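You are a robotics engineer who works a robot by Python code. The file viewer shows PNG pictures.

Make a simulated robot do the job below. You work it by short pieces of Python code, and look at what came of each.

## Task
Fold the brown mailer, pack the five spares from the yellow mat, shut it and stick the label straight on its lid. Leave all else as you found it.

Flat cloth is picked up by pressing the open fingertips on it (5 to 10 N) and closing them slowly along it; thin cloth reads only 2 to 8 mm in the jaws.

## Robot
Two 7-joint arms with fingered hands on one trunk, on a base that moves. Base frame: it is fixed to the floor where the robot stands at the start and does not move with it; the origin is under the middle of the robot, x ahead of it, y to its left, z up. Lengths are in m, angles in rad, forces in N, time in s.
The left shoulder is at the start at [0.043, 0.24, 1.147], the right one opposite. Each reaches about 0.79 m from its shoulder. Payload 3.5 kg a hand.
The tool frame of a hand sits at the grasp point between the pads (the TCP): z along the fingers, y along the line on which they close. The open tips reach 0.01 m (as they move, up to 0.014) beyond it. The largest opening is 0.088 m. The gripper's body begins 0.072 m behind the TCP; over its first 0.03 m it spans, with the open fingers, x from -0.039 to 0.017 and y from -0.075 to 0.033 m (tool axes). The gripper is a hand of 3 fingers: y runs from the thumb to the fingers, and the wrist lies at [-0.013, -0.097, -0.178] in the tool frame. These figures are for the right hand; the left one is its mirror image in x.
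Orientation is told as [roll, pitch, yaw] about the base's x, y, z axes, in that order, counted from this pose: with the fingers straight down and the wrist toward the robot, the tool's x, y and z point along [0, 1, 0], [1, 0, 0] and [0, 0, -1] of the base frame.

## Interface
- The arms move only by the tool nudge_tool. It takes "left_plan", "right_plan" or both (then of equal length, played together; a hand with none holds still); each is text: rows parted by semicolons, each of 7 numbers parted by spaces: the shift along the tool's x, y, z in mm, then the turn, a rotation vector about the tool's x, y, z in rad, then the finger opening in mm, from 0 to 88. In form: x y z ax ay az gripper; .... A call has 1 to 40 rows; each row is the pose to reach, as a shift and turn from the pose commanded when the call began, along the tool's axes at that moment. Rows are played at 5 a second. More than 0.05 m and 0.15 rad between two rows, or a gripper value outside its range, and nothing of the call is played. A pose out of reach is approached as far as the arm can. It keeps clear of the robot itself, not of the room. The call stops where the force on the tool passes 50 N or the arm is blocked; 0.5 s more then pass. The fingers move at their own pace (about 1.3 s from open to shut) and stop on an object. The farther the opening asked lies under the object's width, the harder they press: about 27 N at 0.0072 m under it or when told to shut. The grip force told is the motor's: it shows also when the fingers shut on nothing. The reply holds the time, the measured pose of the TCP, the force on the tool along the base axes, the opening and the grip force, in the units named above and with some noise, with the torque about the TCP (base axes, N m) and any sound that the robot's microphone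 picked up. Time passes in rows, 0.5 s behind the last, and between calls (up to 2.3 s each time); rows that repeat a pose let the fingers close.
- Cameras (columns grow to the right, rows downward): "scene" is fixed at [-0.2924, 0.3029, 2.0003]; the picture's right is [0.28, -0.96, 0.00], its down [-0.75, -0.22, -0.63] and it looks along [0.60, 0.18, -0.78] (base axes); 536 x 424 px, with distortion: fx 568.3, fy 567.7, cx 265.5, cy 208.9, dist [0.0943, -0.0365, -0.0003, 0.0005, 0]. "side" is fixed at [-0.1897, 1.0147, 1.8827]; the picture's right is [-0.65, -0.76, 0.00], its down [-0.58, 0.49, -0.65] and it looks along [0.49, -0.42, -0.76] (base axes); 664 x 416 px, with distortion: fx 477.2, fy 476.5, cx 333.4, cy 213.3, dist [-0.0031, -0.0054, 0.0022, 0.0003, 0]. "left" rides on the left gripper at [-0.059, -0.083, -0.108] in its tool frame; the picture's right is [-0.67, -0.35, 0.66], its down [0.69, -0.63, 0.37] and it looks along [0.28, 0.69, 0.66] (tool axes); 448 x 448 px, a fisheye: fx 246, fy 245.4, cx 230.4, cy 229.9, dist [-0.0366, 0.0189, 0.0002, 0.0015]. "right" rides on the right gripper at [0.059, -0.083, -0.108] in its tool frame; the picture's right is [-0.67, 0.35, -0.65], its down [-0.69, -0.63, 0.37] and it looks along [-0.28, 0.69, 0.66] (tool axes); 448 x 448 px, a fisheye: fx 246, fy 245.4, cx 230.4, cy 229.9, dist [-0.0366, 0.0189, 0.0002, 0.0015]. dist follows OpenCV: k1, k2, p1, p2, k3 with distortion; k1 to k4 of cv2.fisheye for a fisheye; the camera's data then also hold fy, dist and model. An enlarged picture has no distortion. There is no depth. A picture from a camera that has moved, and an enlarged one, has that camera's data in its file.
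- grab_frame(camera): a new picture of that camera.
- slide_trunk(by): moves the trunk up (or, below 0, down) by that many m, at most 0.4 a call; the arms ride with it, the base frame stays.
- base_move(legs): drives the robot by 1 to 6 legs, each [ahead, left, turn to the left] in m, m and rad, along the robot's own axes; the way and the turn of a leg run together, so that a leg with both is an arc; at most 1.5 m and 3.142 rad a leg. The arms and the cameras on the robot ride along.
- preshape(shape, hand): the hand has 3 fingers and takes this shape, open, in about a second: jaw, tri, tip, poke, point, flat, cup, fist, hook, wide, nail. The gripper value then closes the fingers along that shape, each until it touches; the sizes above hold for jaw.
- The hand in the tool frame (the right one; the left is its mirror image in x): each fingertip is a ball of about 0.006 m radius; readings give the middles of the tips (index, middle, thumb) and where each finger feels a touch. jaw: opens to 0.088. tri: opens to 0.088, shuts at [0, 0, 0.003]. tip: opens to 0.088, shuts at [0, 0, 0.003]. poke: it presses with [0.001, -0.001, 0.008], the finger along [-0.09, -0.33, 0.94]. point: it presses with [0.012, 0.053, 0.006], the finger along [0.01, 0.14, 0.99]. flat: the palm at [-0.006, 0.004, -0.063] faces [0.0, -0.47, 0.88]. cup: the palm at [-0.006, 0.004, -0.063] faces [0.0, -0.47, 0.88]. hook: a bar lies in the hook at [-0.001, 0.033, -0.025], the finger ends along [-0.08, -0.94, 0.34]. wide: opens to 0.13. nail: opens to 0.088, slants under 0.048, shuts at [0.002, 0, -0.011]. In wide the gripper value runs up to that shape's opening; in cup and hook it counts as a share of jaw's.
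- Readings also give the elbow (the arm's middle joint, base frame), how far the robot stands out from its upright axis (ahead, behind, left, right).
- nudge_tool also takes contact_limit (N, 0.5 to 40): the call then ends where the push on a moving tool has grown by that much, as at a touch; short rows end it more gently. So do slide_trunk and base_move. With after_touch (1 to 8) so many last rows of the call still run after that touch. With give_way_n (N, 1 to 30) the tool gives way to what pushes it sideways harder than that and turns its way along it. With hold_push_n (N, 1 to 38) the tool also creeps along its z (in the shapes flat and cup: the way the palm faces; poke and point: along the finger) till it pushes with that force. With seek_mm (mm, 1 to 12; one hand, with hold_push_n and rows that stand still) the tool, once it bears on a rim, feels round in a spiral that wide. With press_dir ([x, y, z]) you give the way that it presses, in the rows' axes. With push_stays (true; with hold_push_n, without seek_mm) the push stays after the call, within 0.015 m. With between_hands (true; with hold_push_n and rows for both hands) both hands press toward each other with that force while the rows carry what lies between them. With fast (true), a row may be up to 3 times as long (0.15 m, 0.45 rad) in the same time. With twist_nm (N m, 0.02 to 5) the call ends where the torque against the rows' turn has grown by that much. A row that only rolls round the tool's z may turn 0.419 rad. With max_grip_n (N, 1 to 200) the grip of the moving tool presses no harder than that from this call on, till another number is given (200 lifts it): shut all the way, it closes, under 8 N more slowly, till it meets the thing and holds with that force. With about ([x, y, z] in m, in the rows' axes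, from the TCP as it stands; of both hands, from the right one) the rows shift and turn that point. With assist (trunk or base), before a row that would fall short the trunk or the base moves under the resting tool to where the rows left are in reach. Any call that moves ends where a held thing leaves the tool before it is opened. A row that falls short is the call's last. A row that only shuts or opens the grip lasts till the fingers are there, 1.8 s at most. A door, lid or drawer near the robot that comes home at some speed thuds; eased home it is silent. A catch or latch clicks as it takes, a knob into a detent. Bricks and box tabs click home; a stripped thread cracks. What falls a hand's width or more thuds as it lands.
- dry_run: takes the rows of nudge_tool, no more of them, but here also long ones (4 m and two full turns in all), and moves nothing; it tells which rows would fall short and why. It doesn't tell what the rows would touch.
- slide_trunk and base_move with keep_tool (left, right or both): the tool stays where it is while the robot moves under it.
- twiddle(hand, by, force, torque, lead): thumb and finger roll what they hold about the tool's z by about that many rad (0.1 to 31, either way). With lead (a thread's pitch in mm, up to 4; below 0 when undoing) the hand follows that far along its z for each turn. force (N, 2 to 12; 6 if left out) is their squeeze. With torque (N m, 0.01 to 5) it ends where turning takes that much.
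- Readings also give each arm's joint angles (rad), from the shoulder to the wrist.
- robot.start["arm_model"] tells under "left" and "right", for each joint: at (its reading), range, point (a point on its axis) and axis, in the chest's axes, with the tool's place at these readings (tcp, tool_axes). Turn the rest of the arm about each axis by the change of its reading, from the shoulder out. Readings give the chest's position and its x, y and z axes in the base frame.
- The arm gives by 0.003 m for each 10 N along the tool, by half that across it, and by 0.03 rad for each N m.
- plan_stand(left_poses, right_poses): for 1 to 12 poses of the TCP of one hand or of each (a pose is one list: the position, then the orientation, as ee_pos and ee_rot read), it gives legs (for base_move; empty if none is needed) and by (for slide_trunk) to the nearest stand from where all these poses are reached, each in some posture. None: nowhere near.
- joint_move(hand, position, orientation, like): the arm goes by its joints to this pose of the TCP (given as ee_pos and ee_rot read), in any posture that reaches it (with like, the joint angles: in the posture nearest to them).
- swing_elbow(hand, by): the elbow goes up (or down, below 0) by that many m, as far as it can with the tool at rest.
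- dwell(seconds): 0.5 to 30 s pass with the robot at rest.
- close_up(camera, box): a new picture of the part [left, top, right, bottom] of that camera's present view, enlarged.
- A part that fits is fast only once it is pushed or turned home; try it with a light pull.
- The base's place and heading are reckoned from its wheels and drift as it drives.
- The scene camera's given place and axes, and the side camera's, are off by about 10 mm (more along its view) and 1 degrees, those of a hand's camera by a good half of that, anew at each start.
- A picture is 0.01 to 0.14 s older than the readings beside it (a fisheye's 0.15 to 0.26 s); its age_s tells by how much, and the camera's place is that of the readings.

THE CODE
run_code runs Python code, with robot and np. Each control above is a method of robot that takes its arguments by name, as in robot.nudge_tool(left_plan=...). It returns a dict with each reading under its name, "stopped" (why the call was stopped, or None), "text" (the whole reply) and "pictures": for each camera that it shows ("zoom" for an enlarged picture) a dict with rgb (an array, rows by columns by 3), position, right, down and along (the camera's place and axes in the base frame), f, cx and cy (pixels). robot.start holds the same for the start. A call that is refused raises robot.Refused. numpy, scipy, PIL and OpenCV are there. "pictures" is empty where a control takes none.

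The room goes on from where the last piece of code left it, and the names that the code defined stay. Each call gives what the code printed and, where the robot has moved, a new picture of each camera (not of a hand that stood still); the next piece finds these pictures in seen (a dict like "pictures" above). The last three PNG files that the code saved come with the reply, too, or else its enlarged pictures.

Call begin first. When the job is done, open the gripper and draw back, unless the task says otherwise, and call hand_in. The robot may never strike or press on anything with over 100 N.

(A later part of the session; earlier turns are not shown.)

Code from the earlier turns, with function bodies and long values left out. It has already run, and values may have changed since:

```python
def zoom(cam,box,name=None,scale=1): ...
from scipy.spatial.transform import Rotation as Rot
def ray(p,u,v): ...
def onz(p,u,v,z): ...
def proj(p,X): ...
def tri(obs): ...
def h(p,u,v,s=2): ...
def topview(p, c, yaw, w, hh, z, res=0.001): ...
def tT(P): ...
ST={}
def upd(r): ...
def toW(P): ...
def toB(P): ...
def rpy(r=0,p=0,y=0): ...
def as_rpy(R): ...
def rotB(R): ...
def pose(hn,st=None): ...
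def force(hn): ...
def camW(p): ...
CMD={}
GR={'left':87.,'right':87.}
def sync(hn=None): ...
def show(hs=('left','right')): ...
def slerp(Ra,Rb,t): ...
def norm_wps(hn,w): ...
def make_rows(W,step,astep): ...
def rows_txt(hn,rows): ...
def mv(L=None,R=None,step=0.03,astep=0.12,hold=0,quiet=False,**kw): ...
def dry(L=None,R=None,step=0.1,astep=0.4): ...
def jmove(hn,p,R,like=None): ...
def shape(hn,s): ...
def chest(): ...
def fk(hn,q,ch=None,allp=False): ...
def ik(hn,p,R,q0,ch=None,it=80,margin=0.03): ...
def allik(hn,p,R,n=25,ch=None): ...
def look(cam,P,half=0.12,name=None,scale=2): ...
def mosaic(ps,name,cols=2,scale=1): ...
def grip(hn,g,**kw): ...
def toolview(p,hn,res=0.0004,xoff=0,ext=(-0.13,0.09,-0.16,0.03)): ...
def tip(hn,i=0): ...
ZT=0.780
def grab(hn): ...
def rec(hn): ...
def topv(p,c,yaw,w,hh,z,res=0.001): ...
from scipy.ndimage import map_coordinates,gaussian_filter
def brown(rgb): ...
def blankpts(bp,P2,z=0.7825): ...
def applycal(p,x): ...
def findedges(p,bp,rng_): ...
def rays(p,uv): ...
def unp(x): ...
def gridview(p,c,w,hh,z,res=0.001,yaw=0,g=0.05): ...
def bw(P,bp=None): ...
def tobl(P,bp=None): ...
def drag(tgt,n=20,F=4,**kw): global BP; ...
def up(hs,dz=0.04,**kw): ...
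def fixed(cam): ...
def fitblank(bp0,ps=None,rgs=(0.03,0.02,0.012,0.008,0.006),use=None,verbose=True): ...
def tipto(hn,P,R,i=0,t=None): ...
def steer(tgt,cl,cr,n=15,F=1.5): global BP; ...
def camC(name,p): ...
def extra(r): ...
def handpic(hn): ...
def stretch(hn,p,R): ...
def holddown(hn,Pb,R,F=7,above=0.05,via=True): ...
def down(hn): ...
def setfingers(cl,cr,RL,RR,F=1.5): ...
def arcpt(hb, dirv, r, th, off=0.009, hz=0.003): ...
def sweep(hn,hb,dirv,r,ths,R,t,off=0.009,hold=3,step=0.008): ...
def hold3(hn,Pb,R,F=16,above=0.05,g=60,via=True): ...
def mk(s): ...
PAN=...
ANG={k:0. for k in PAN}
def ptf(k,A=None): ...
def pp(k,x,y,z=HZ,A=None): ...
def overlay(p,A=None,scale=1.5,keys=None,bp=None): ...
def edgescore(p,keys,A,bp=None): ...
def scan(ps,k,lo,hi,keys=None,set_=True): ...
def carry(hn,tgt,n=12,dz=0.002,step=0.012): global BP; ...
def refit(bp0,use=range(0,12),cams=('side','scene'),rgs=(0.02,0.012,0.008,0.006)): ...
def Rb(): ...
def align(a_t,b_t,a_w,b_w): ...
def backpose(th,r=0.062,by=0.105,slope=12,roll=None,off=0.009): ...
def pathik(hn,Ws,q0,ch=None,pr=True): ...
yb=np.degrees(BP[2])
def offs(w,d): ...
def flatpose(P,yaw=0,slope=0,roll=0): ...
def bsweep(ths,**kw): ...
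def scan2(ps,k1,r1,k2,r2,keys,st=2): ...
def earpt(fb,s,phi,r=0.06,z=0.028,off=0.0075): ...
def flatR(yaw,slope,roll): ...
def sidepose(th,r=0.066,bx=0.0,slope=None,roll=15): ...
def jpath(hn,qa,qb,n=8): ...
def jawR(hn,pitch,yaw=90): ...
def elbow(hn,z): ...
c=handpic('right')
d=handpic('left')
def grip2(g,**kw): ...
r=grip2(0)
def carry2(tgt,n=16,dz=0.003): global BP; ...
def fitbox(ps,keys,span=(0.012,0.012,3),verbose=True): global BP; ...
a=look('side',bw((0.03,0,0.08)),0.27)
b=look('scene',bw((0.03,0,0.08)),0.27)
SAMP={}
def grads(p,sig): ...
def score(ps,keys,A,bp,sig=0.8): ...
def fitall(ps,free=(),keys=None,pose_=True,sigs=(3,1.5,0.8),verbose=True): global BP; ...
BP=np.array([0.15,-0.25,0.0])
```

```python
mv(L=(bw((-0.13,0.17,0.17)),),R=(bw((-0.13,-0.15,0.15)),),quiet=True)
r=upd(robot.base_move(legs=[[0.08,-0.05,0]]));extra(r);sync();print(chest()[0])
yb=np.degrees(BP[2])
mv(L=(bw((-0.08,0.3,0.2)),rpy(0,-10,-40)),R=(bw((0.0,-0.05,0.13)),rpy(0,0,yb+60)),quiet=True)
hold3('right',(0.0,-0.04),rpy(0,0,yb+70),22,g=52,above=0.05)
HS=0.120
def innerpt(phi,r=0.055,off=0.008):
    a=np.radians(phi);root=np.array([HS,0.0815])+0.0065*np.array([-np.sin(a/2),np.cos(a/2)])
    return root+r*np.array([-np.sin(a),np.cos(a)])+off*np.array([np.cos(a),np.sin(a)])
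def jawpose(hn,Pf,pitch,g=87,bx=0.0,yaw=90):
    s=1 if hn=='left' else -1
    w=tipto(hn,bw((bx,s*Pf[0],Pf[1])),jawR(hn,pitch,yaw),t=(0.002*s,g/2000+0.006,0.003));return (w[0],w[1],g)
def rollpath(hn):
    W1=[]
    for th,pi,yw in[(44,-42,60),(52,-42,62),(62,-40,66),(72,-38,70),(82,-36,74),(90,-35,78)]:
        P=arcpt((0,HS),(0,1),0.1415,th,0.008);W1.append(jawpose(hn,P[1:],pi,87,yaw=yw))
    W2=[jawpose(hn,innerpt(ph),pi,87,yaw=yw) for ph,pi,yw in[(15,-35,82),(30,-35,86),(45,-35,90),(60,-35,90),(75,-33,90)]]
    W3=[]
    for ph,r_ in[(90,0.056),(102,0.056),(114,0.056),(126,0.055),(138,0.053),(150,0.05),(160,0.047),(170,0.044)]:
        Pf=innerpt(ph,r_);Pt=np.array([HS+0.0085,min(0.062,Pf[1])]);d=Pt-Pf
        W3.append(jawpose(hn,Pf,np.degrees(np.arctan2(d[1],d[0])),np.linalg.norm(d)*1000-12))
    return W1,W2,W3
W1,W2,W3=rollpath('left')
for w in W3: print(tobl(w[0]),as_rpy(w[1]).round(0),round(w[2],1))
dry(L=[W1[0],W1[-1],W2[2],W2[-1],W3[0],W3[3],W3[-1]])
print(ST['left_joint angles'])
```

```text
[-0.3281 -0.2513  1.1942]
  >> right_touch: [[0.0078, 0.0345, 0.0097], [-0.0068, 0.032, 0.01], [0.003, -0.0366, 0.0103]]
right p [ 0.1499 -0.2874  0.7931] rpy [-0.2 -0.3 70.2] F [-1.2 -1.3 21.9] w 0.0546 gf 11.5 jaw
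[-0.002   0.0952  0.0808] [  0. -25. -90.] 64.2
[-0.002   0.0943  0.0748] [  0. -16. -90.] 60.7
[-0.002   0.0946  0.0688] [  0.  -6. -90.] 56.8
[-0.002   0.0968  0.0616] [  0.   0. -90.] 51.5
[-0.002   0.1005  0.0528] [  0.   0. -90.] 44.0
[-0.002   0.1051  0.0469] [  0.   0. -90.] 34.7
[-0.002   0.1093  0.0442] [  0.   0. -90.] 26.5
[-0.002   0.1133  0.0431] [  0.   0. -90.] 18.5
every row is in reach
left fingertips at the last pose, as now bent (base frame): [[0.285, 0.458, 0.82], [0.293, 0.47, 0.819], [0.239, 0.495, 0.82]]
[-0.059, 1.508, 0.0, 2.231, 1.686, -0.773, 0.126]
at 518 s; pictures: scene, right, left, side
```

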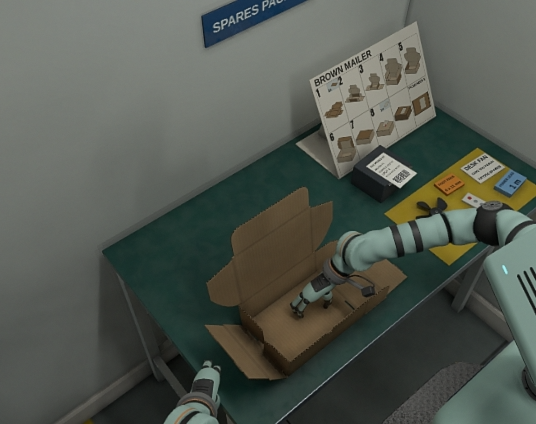

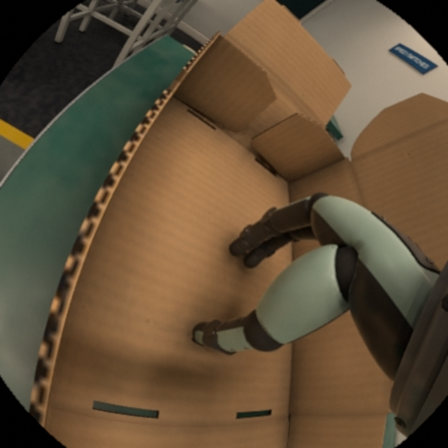

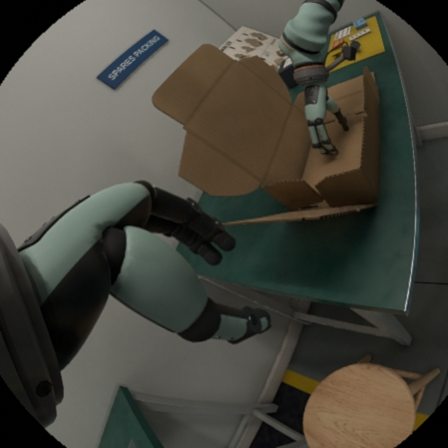

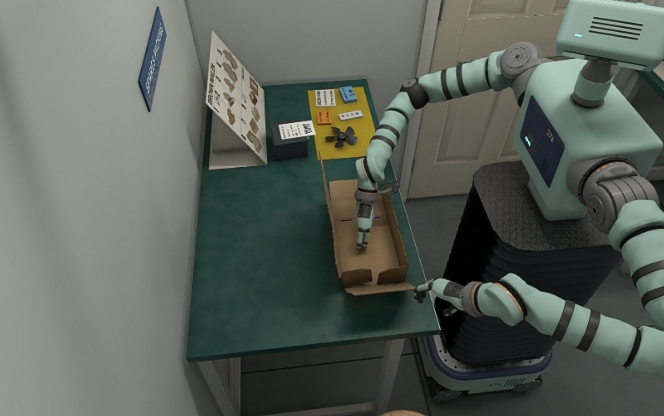

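```python
grip('left',87,max_grip_n=25)
mv(L=[offs(W1[0],(0,0.03,0.03))+(87,),W1[0]],step=0.025,quiet=True)
def runw(hn,Ws,step=0.008,hold=2,**kw):
    k='L' if hn=='left' else 'R';o='right' if hn=='left' else 'left'
    for w in Ws:
        rr=mv(**{k:w},step=step,astep=0.08,hold=hold,quiet=True,**kw);print(tobl(pose(hn)[0]).round(3),force(hn).round(1),ST[hn+'_gripper_width'],ST[hn+'_grasp_force'],rr.get(hn+'_touch'),force(o).round(1))
        if rr['stopped']: break
runw('left',W1[1:]+W2)
def views(P=(0.0,0.08,0.07),half=0.16,hands=('right',),ov=True,name='a.png'):
    ps=[look('side',bw(P),half),look('scene',bw(P),half)]+[handpic(k) for k in hands]
    mosaic([overlay(p) if ov else overlay(p,keys=['slot0']) for p in ps],name,2);return ps
ANG.update(sideL=90,spineL=38,innerL=38)
ps=views(hands=('right','left'))
```

```text
[-0.02   0.246  0.079] [-0.1  0.2 -0.1] 0.0816 0.1 None [ 1.6  1.8 22. ]
[-0.018  0.228  0.095] [0.  0.5 0.7] 0.0816 0.1 None [ 1.   1.2 20.8]
[-0.013  0.21   0.105] [-0.9  0.4  1.1] 0.0816 0.1 [[-0.0085, 0.0555, 0.0059], None, None] [ 0.8  1.1 21.2]
[-0.015  0.187  0.117] [ 0.4  0.  -0.5] 0.0816 0.0 [[-0.0092, 0.0534, 0.0055], None, None] [ 1.4  1.4 21.1]
[-0.013  0.167  0.121] [0.4 0.8 0. ] 0.0823 0.1 [[-0.0076, 0.0562, 0.0048], None, None] [ 0.3  1.4 21.5]
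[-0.008  0.155  0.118] [-0.8  1.2  0.3] 0.0826 0.1 [[-0.0088, 0.057, 0.004], None, None] [ 1.   2.1 21.6]
[-0.005  0.141  0.113] [-0.3  1.9 -0.3] 0.0812 0.1 [None, [0.006, 0.0511, 0.0105], None] [-0.2  0.7 22. ]
[-0.004  0.128  0.108] [ 1.   2.  -0.2] 0.0812 0.2 [None, [0.0083, 0.0519, 0.0097], None] [-0.4  1.2 21.3]
[-0.003  0.115  0.096] [-0.4  1.4  1.4] 0.0819 0.1 [None, [0.0088, 0.0531, 0.0103], None] [ 0.9  2.4 21.3]
[-0.005  0.11   0.083] [-1.1  1.2  2.3] 0.0814 0.0 [None, [0.0105, 0.0522, 0.0091], None] [ 0.9  2.8 22.3]
at 538 s; pictures: scene, right, left, side, a.png
```

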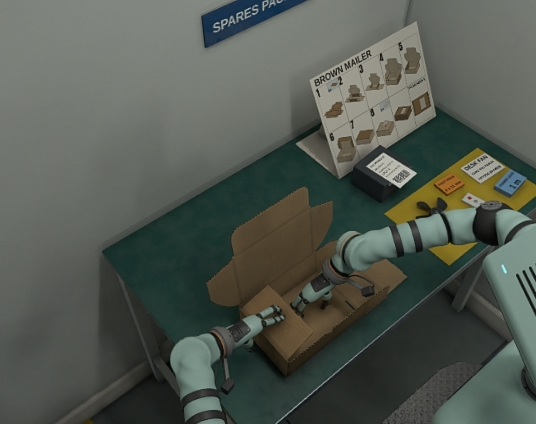

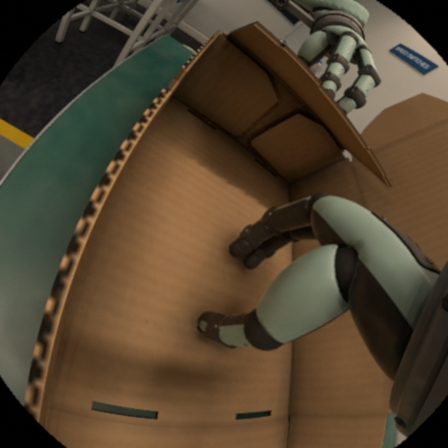

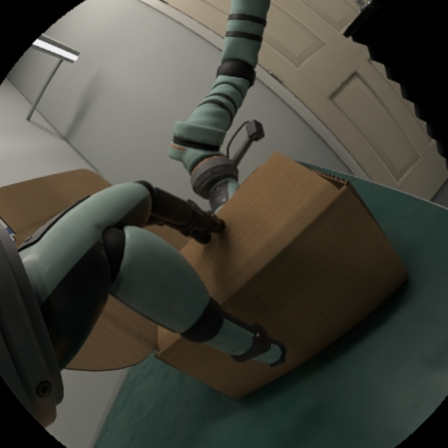

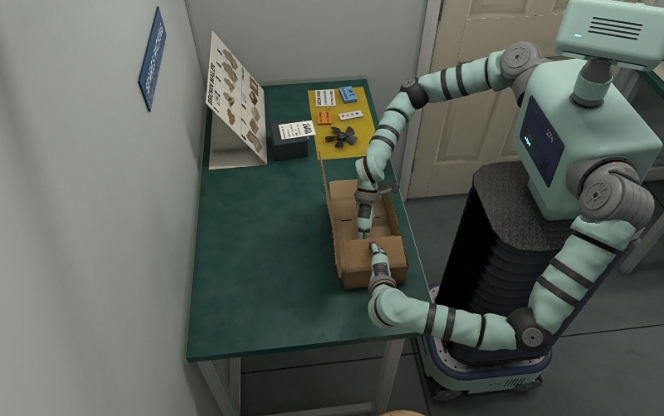

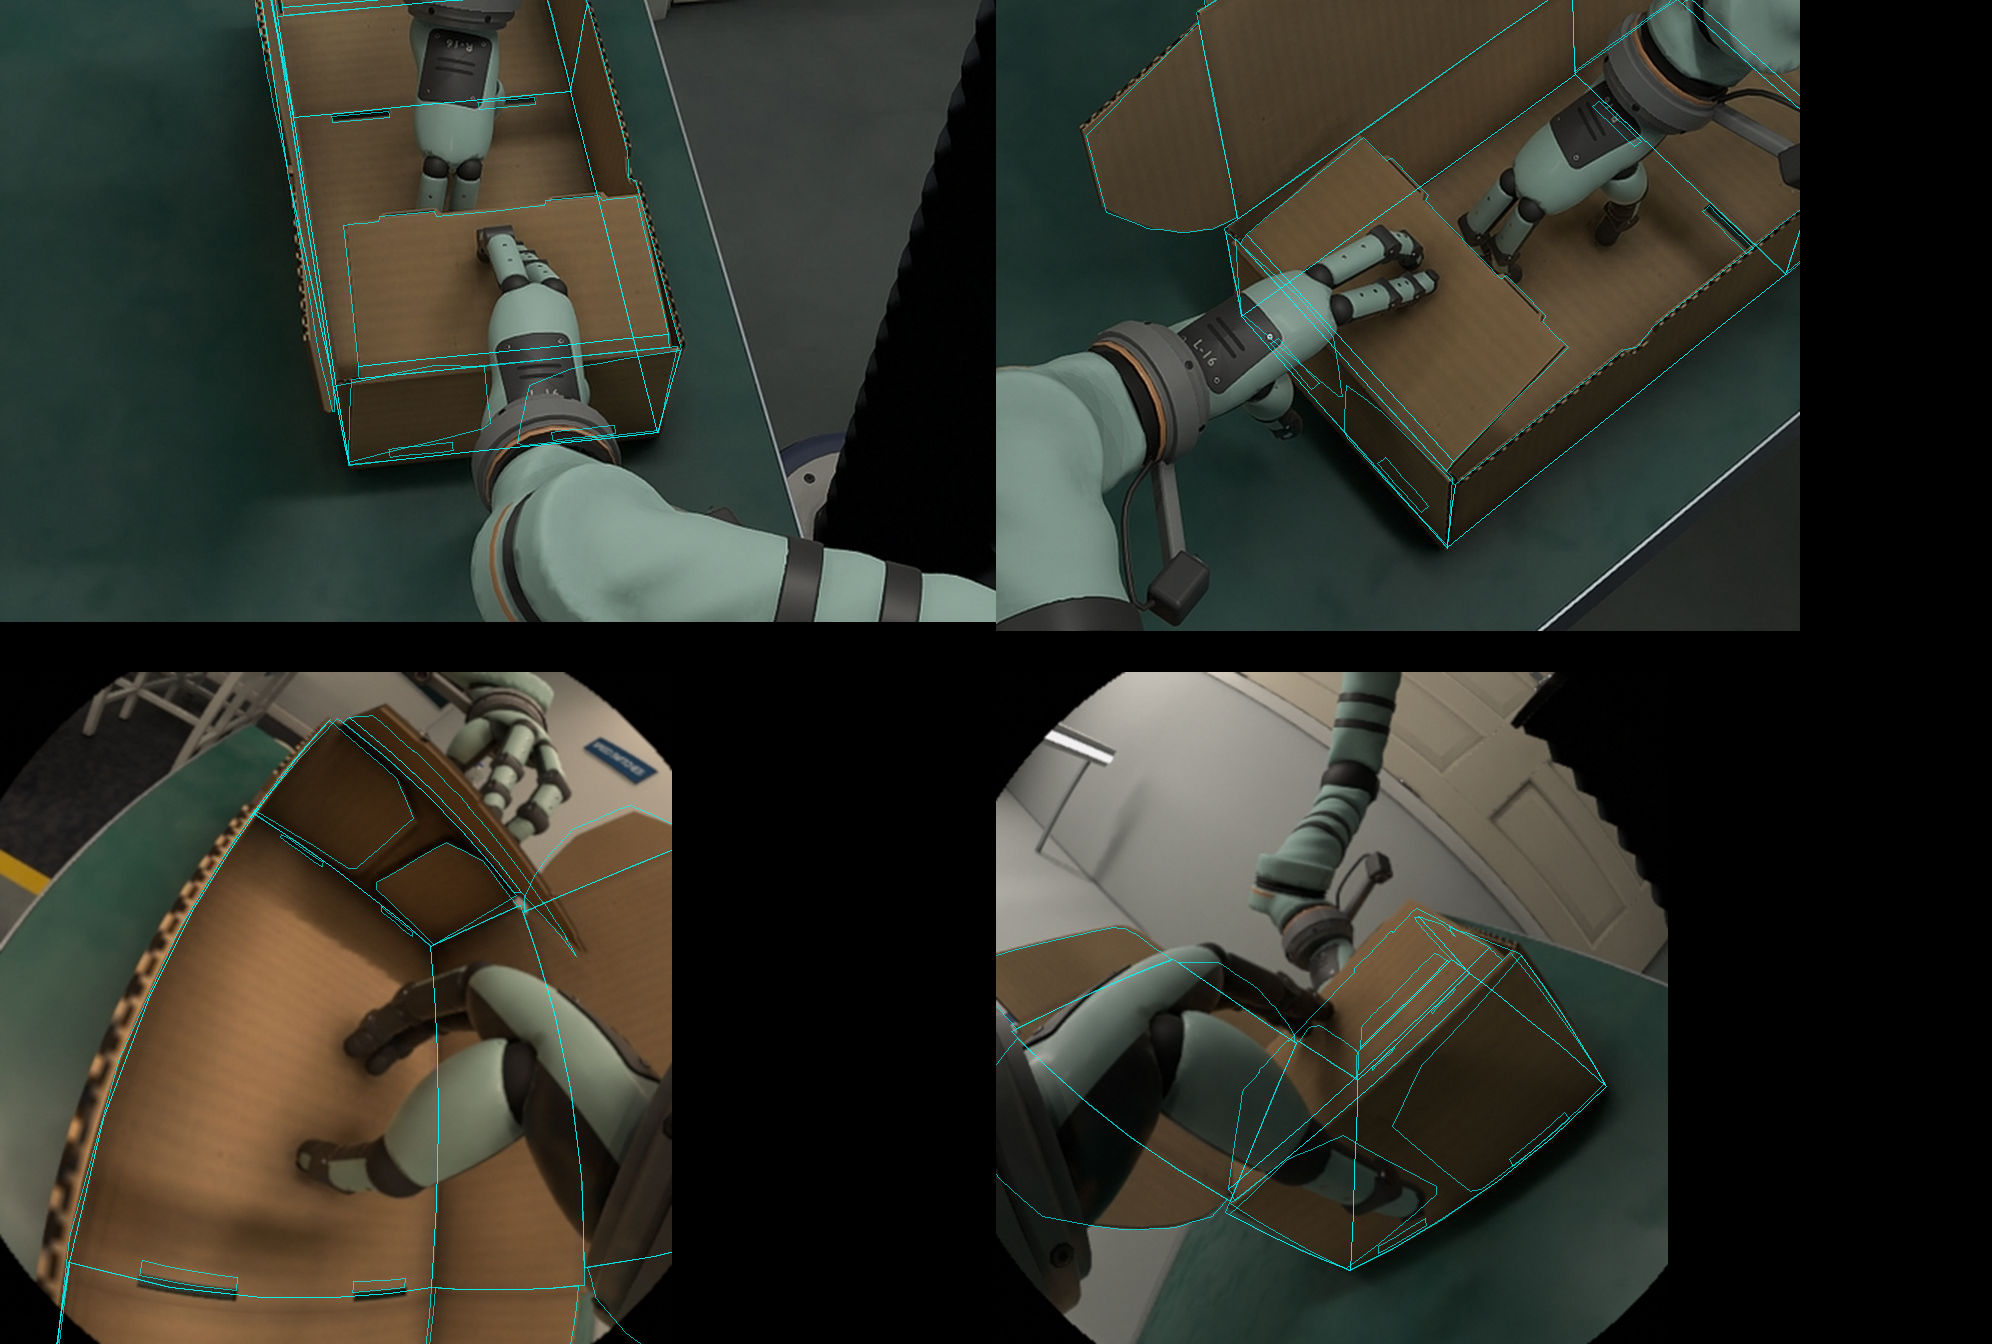

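```python
runw('left',W3[:6],step=0.005,hold=3)
ANG.update(sideL=90,spineL=75,innerL=75)
ps=views(hands=('right','left'))
```

```text
[-0.003  0.097  0.08 ] [ 0.7 -0.5  1.7] 0.0648 0.0 [None, [0.0091, 0.04, 0.0102], None] [ 1.5  2.2 21.8]
[-0.002  0.096  0.075] [ 0.5 -0.2  1.2] 0.0605 0.1 [None, [0.0092, 0.0359, 0.0104], None] [-0.3  3.3 21.4]
[-0.002  0.095  0.07 ] [-0.3 -0.3  2.5] 0.0569 0.1 [None, [0.009, 0.0334, 0.01], None] [ 0.2  3.1 22.2]
[-0.001  0.097  0.063] [-0.4 -0.4  2.2] 0.0523 0.2 [None, [0.0103, 0.0323, 0.0099], None] [ 1.   2.8 21.8]
[-0.003  0.102  0.053] [ 0.2 -2.8  1.6] 0.0446 0.1 [[-0.0048, 0.0256, 0.0072], [0.0098, 0.0278, 0.009], None] [-0.8  2.5 21.9]
[-0.003  0.104  0.048] [ 0.  -1.8 -0.1] 0.0332 1.5 [[-0.0047, 0.0187, 0.0051], [0.0086, 0.0185, 0.0049], [0.0011, -0.013, 0.0014]] [ 1.2  2.9 21.9]
at 547 s; pictures: scene, left, side, a.png
```

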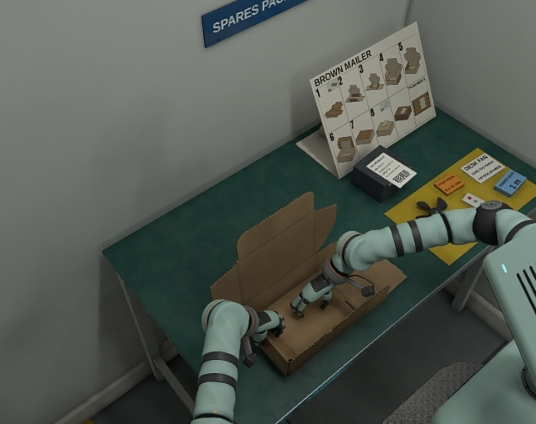

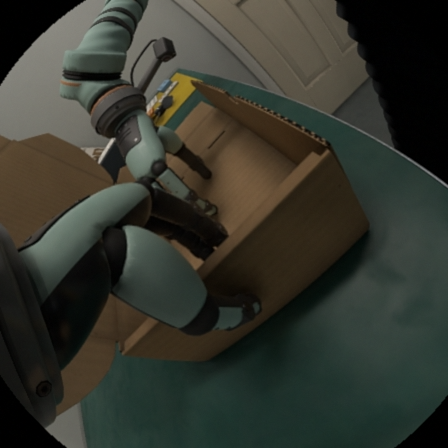

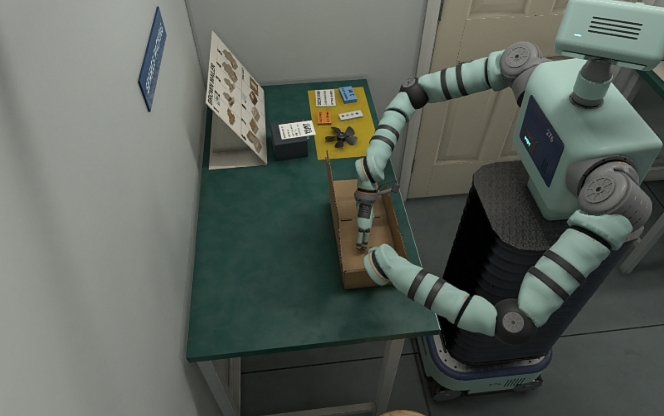

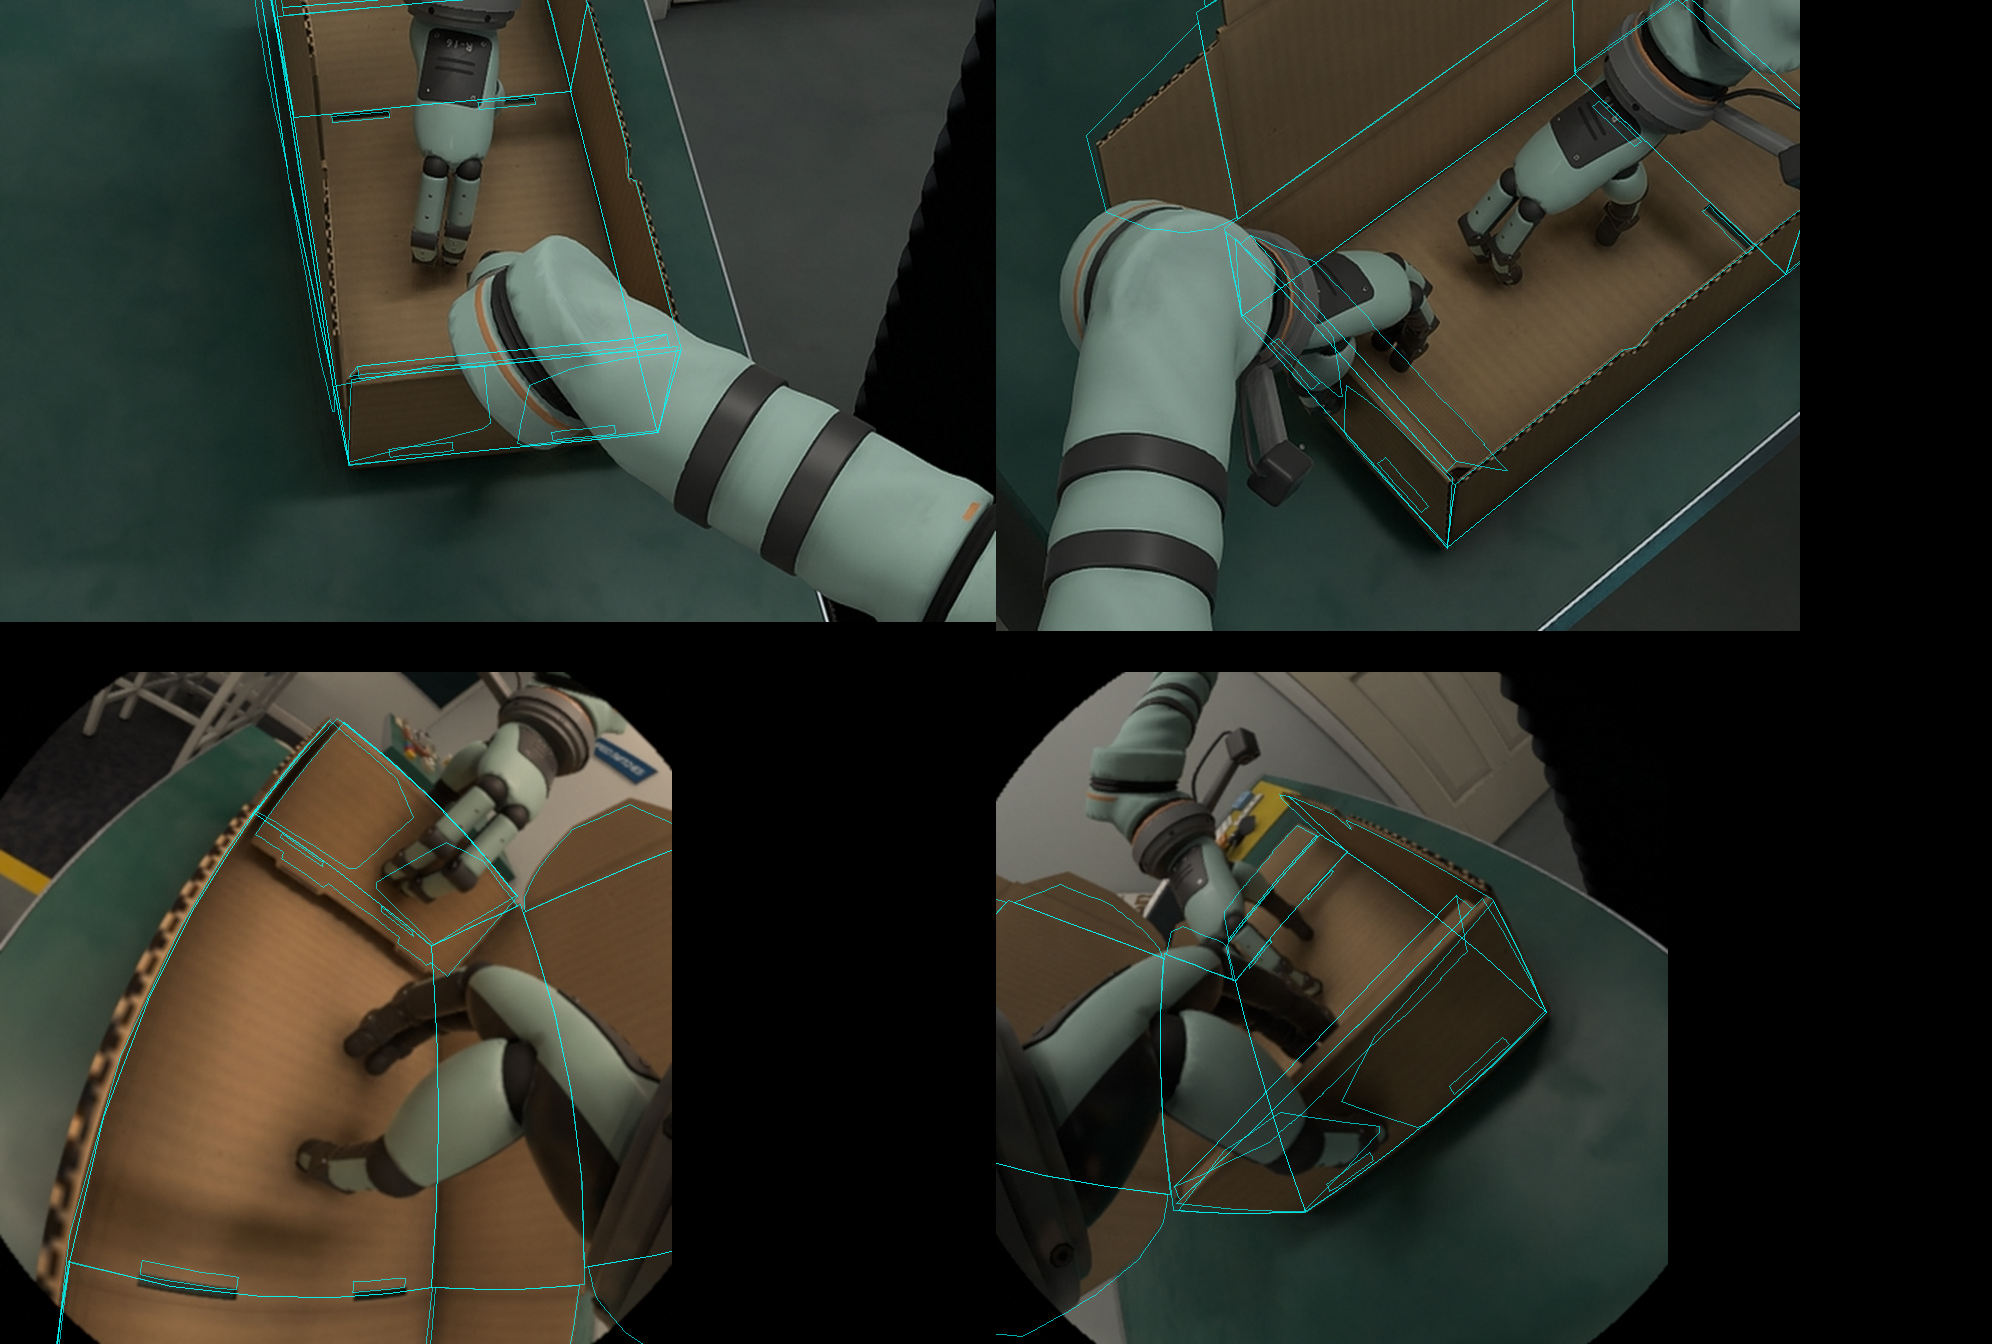

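```python
runw('left',W3[6:],step=0.004,hold=3)
wf=(bw((-0.002,0.1165,0.04)),jawR('left',0),10)
r=mv(L=wf,step=0.003,hold=4)
r=grip('left',0);extra(r);show()
ANG.update(sideL=90,spineL=90,innerL=90)
c=look('right',bw((0,0.11,0.02)),0.09)
mosaic([c,overlay(c,scale=1)],'a.png',2,2)
```

```text
[-0.002  0.108  0.046] [-1.1 -2.   1.4] 0.0235 1.6 [[-0.0045, 0.0138, 0.0051], [0.0088, 0.0138, 0.0046], [-0.0003, -0.0091, 0.0026]] [ 0.1  2.1 21.4]
[-0.003  0.112  0.043] [ 1.2 -6.8  2.8] 0.0221 13.1 [[-0.0052, 0.0153, 0.0044], [0.0091, 0.0139, 0.0039], [0.0002, -0.0075, 0.0006]] [ 0.4  3.6 21.6]
  >> left_touch: [[-0.0127, 0.014, 0.0042], [0.0079, 0.0149, 0.005], [-0.0018, -0.0074, 0.0009]] | right_touch: [[0.0084, 0.0321, 0.0105], [-0.0075, 0.0306, 0.0096], [0.0041, -0.0281, 0.0103]]
left p [ 0.1475 -0.1373  0.8241] rpy [ -0.1  -0.5 -89.2] F [  5.4 -12.2   7.6] w 0.0195 gf 25.1 jaw
  >> left_touch: [[-0.0046, 0.0144, 0.004], [0.0085, 0.015, 0.0054], [-0.0014, -0.0071, 0.0008]] | right_touch: [[0.0084, 0.0337, 0.0095], [-0.008, 0.0305, 0.0104], [0.0038, -0.0278, 0.0095]]
left p [ 0.1465 -0.1374  0.8236] rpy [  0.   -0.5 -89.9] F [  3.8 -11.2   7.8] w 0.0195 gf 24.6 jaw
right p [ 0.1507 -0.2887  0.7924] rpy [-0.2 -0.2 70.3] F [-1.5  2.2 24.3] w 0.0458 gf 0.3 jaw
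at 552 s; pictures: scene, left, side, a.png
```

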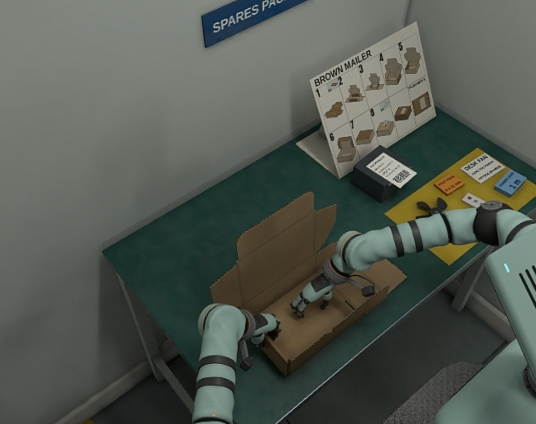

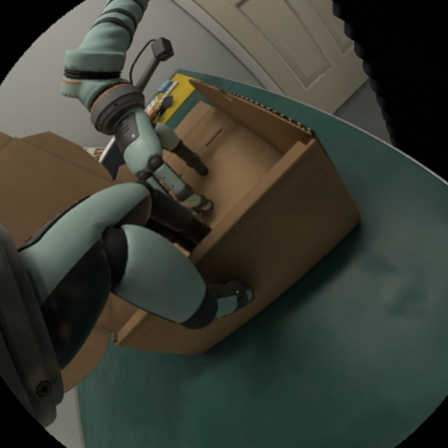

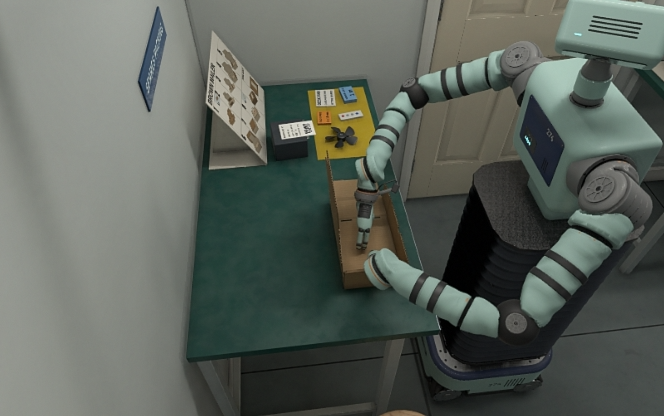

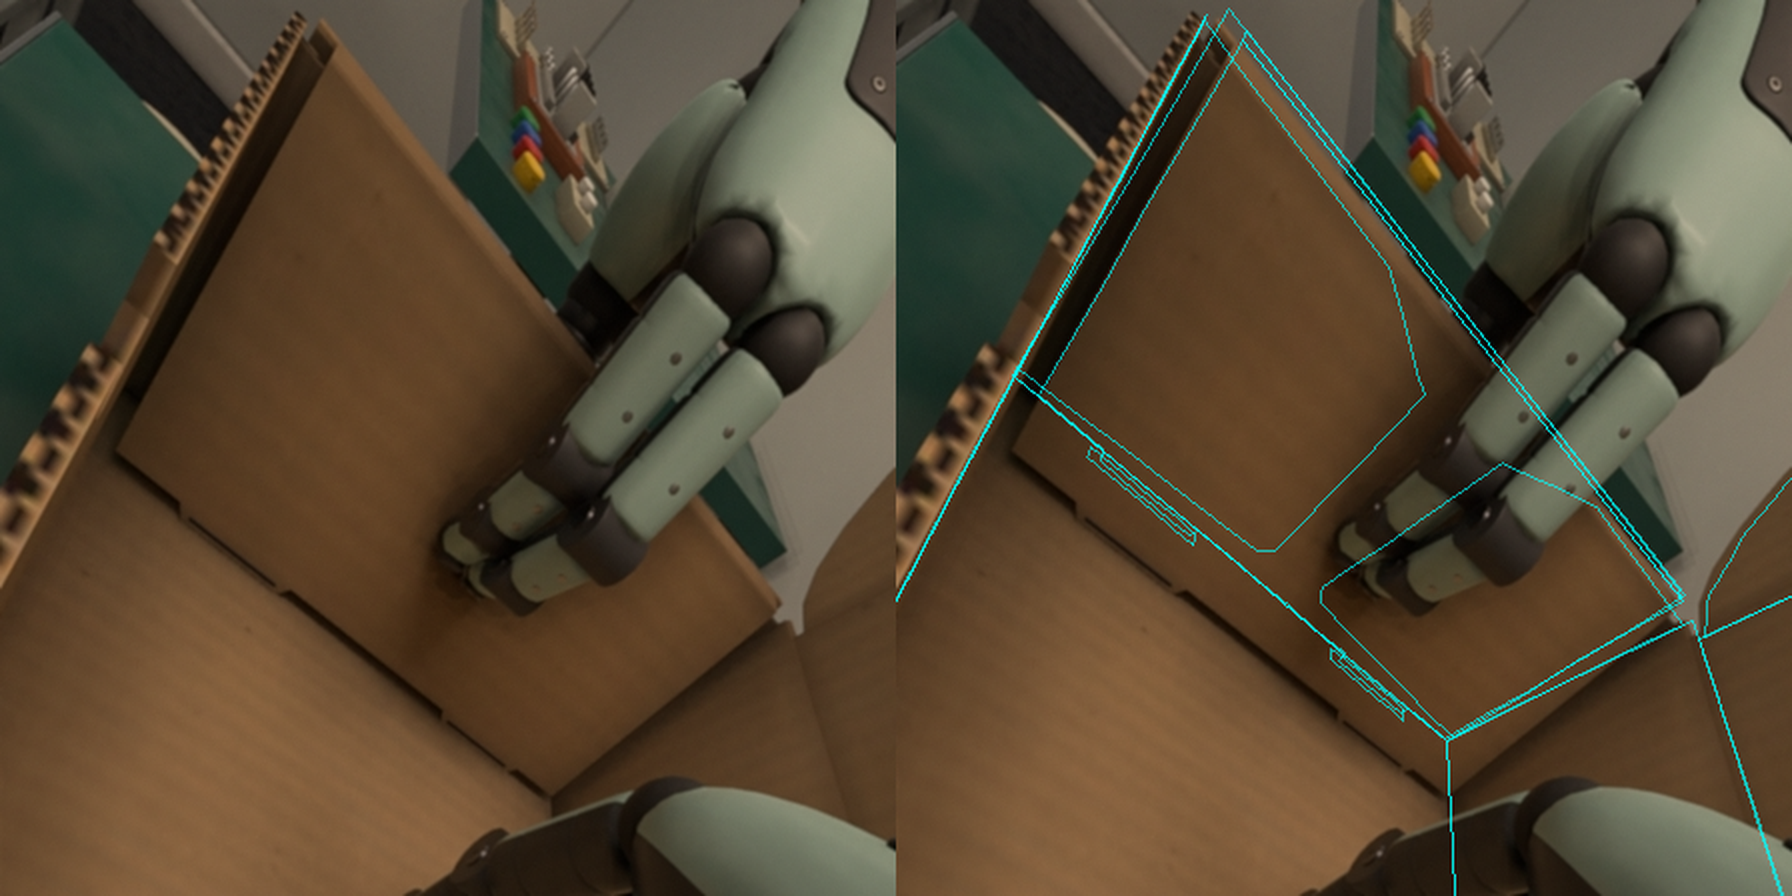

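```python
mv(L=(bw((-0.002,0.106,0.045)),jawR('left',0),42),step=0.004,hold=6)
c1=look('right',bw((0,0.11,0.02)),0.09)
mv(L=(bw((-0.002,0.102,0.036)),None,48),step=0.004,hold=3)
mv(L=(bw((-0.002,0.102,0.023)),None,48),step=0.004,hold=3,contact_limit=8)
c=look('right',bw((0,0.11,0.02)),0.09)
mosaic([c1,c],'a.png',2,2)
```

```text
>> left_touch: [[-0.0049, 0.0227, 0.0057], -, -] | right_touch: [[0.0078, 0.0313, 0.0092], [-0.0066, 0.0302, 0.0106], [0.0039, -0.0299, 0.0098]]
left p [ 0.1459 -0.1418  0.8252] rpy [  0.    0.  -89.8] F [ 1.9 -1.2 -0.5] w 0.0421 gf 0.0 jaw
  >> left_touch: [[-0.0049, 0.0264, 0.0061], [0.0095, 0.0257, 0.0062], -] | right_touch: [[0.0082, 0.0312, 0.0097], [-0.0068, 0.0295, 0.0099], [0.004, -0.0301, 0.01]]
left p [ 0.1468 -0.1463  0.816 ] rpy [  0.    0.  -89.8] F [0.6 0.  1.9] w 0.0489 gf 0.1 jaw
  >> left_touch: [-, [0.0081, 0.0245, 0.0054], -] | right_touch: [[0.0082, 0.0329, 0.0098], [-0.0065, 0.0295, 0.0093], [0.0041, -0.0301, 0.01]]
left p [ 0.1478 -0.1456  0.8019] rpy [  0.    0.  -89.8] F [-0.2 -1.   1. ] w 0.0489 gf 0.1 jaw
at 558 s; pictures: scene, left, side, a.png
```

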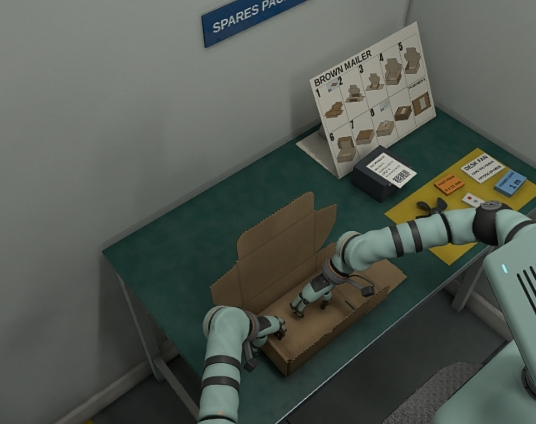

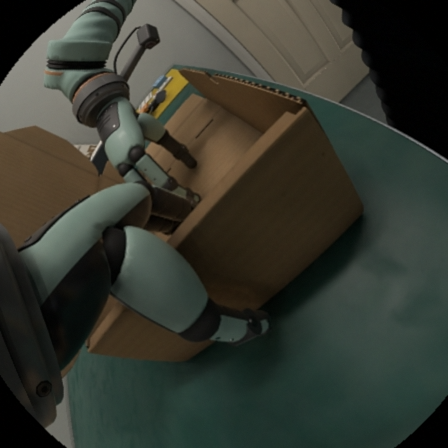

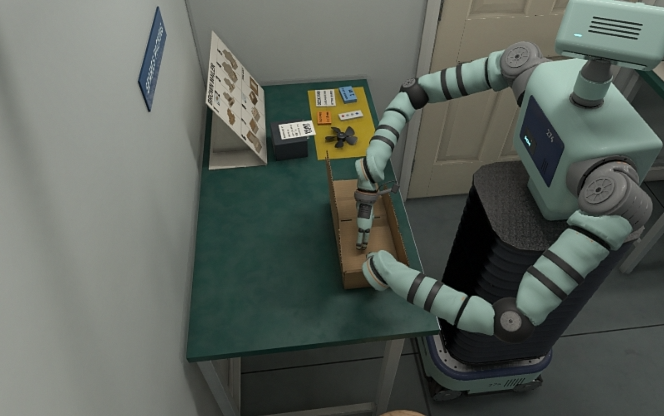

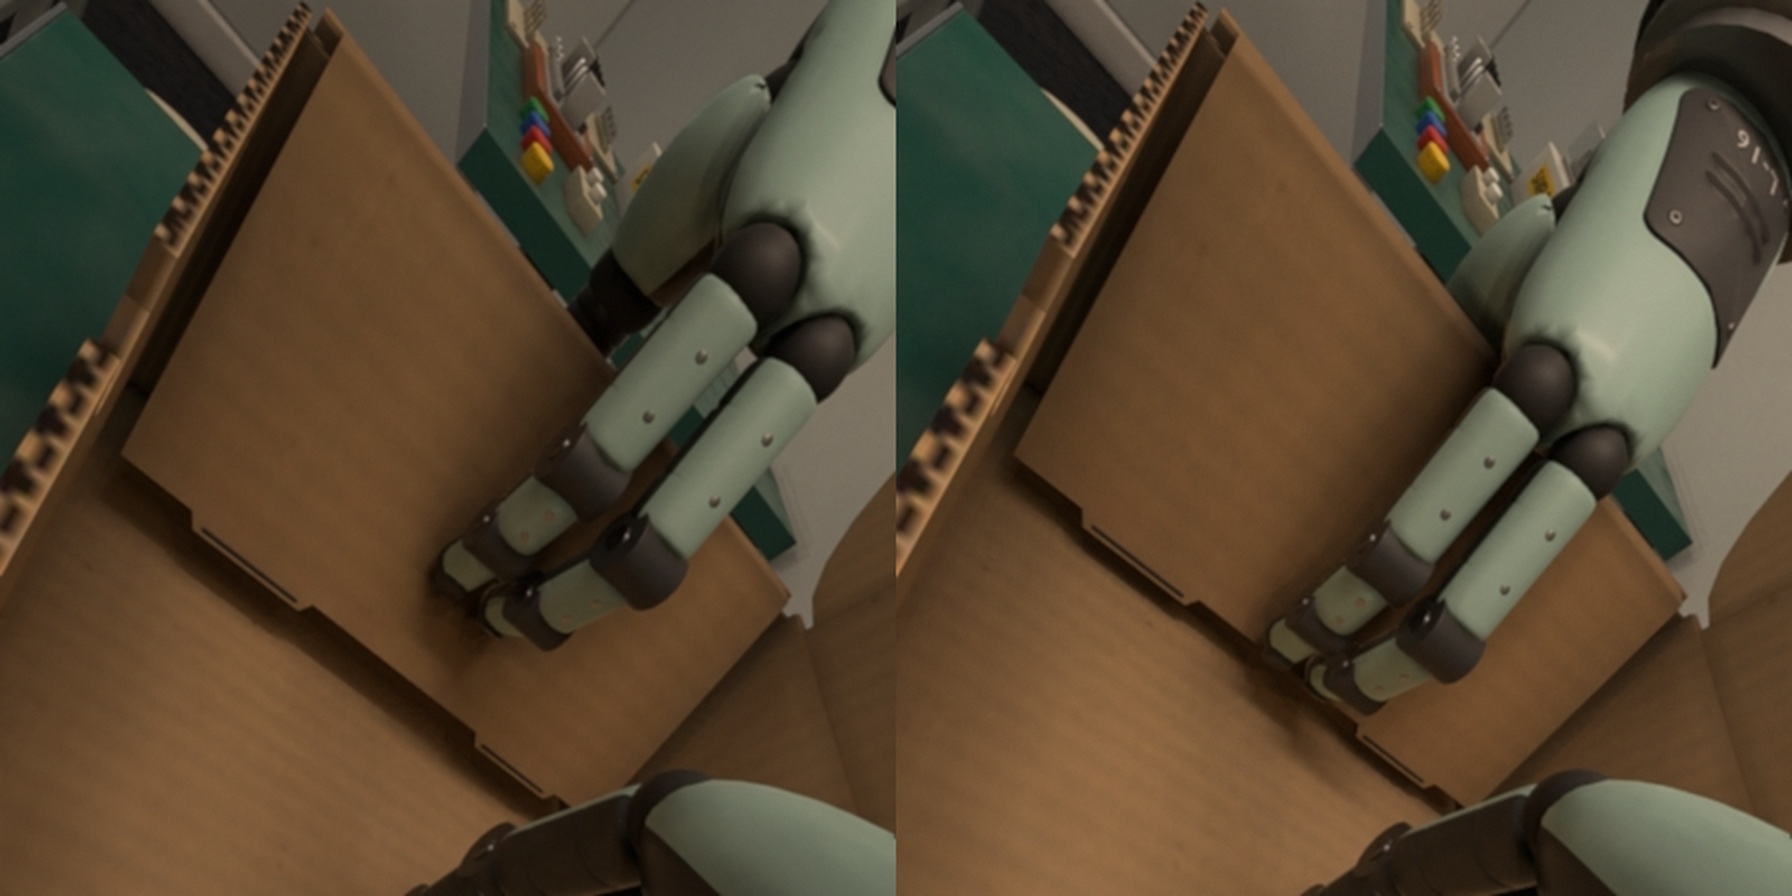

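```python
def pinchsteps(hn,steps,bx=-0.002):
    s=1 if hn=='left' else -1;k='L' if hn=='left' else 'R'
    for by,z,g in steps:
        rr=mv(**{k:(bw((bx,by*s,z)),jawR(hn,0),g)},step=0.003,hold=3,quiet=True);print(tobl(pose(hn)[0]).round(4),force(hn).round(1),ST[hn+'_gripper_width'],ST[hn+'_grasp_force'],rr.get(hn+'_touch'))
        o=[l for l in rr['text'].split('\n') if 'click' in l or 'sound' in l or 'hear' in l]
        if o: print(o)
pinchsteps('left',[(0.105,0.022,36),(0.108,0.022,28),(0.110,0.023,22),(0.112,0.024,16),(0.1145,0.025,10),(0.116,0.025,3)])
c=look('right',bw((0,0.11,0.02)),0.09)
mosaic([c,overlay(c,scale=1)],'a.png',2,2)
```

```text
[-0.0013  0.1066  0.0236] [-0.4 -1.1  0.8] 0.0372 0.0 [None, [0.0097, 0.0206, 0.0058], None]
[-0.0029  0.1081  0.0212] [-0.5 -3.2  0.7] 0.0277 3.2 [[-0.0056, 0.0155, 0.0035], [0.0099, 0.0157, 0.0045], [0.0005, -0.0095, 0.0013]]
[-0.0023  0.111   0.0224] [ 1.4 -3.2  0.7] 0.0229 2.9 [[-0.0056, 0.0133, 0.0039], [0.0088, 0.0134, 0.0042], [-0.0012, -0.008, 0.0016]]
  >> right_touch: [[0.0082, 0.0323, 0.01], [-0.0072, 0.0303, 0.01], [0.0031, -0.0298, 0.0101]] | heard: click, click
[-0.003   0.116   0.0229] [0.1 0.7 0.1] 0.0132 0.1 None
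['heard: click, click']
[-0.0024  0.1126  0.0259] [-0.2  2.3  0.2] 0.0102 5.8 [[-0.0039, 0.0038, 0.0036], [0.0091, 0.0041, 0.0022], [-0.0015, -0.0044, 0.002]]
[-0.0008  0.1135  0.0245] [-0.5  1.6 -0.3] 0.0074 17.6 [[-0.0057, 0.0038, 0.0019], [0.0077, 0.0055, 0.0016], [-0.0006, -0.0054, 0.0023]]
at 567 s; pictures: scene, left, side, a.png
```

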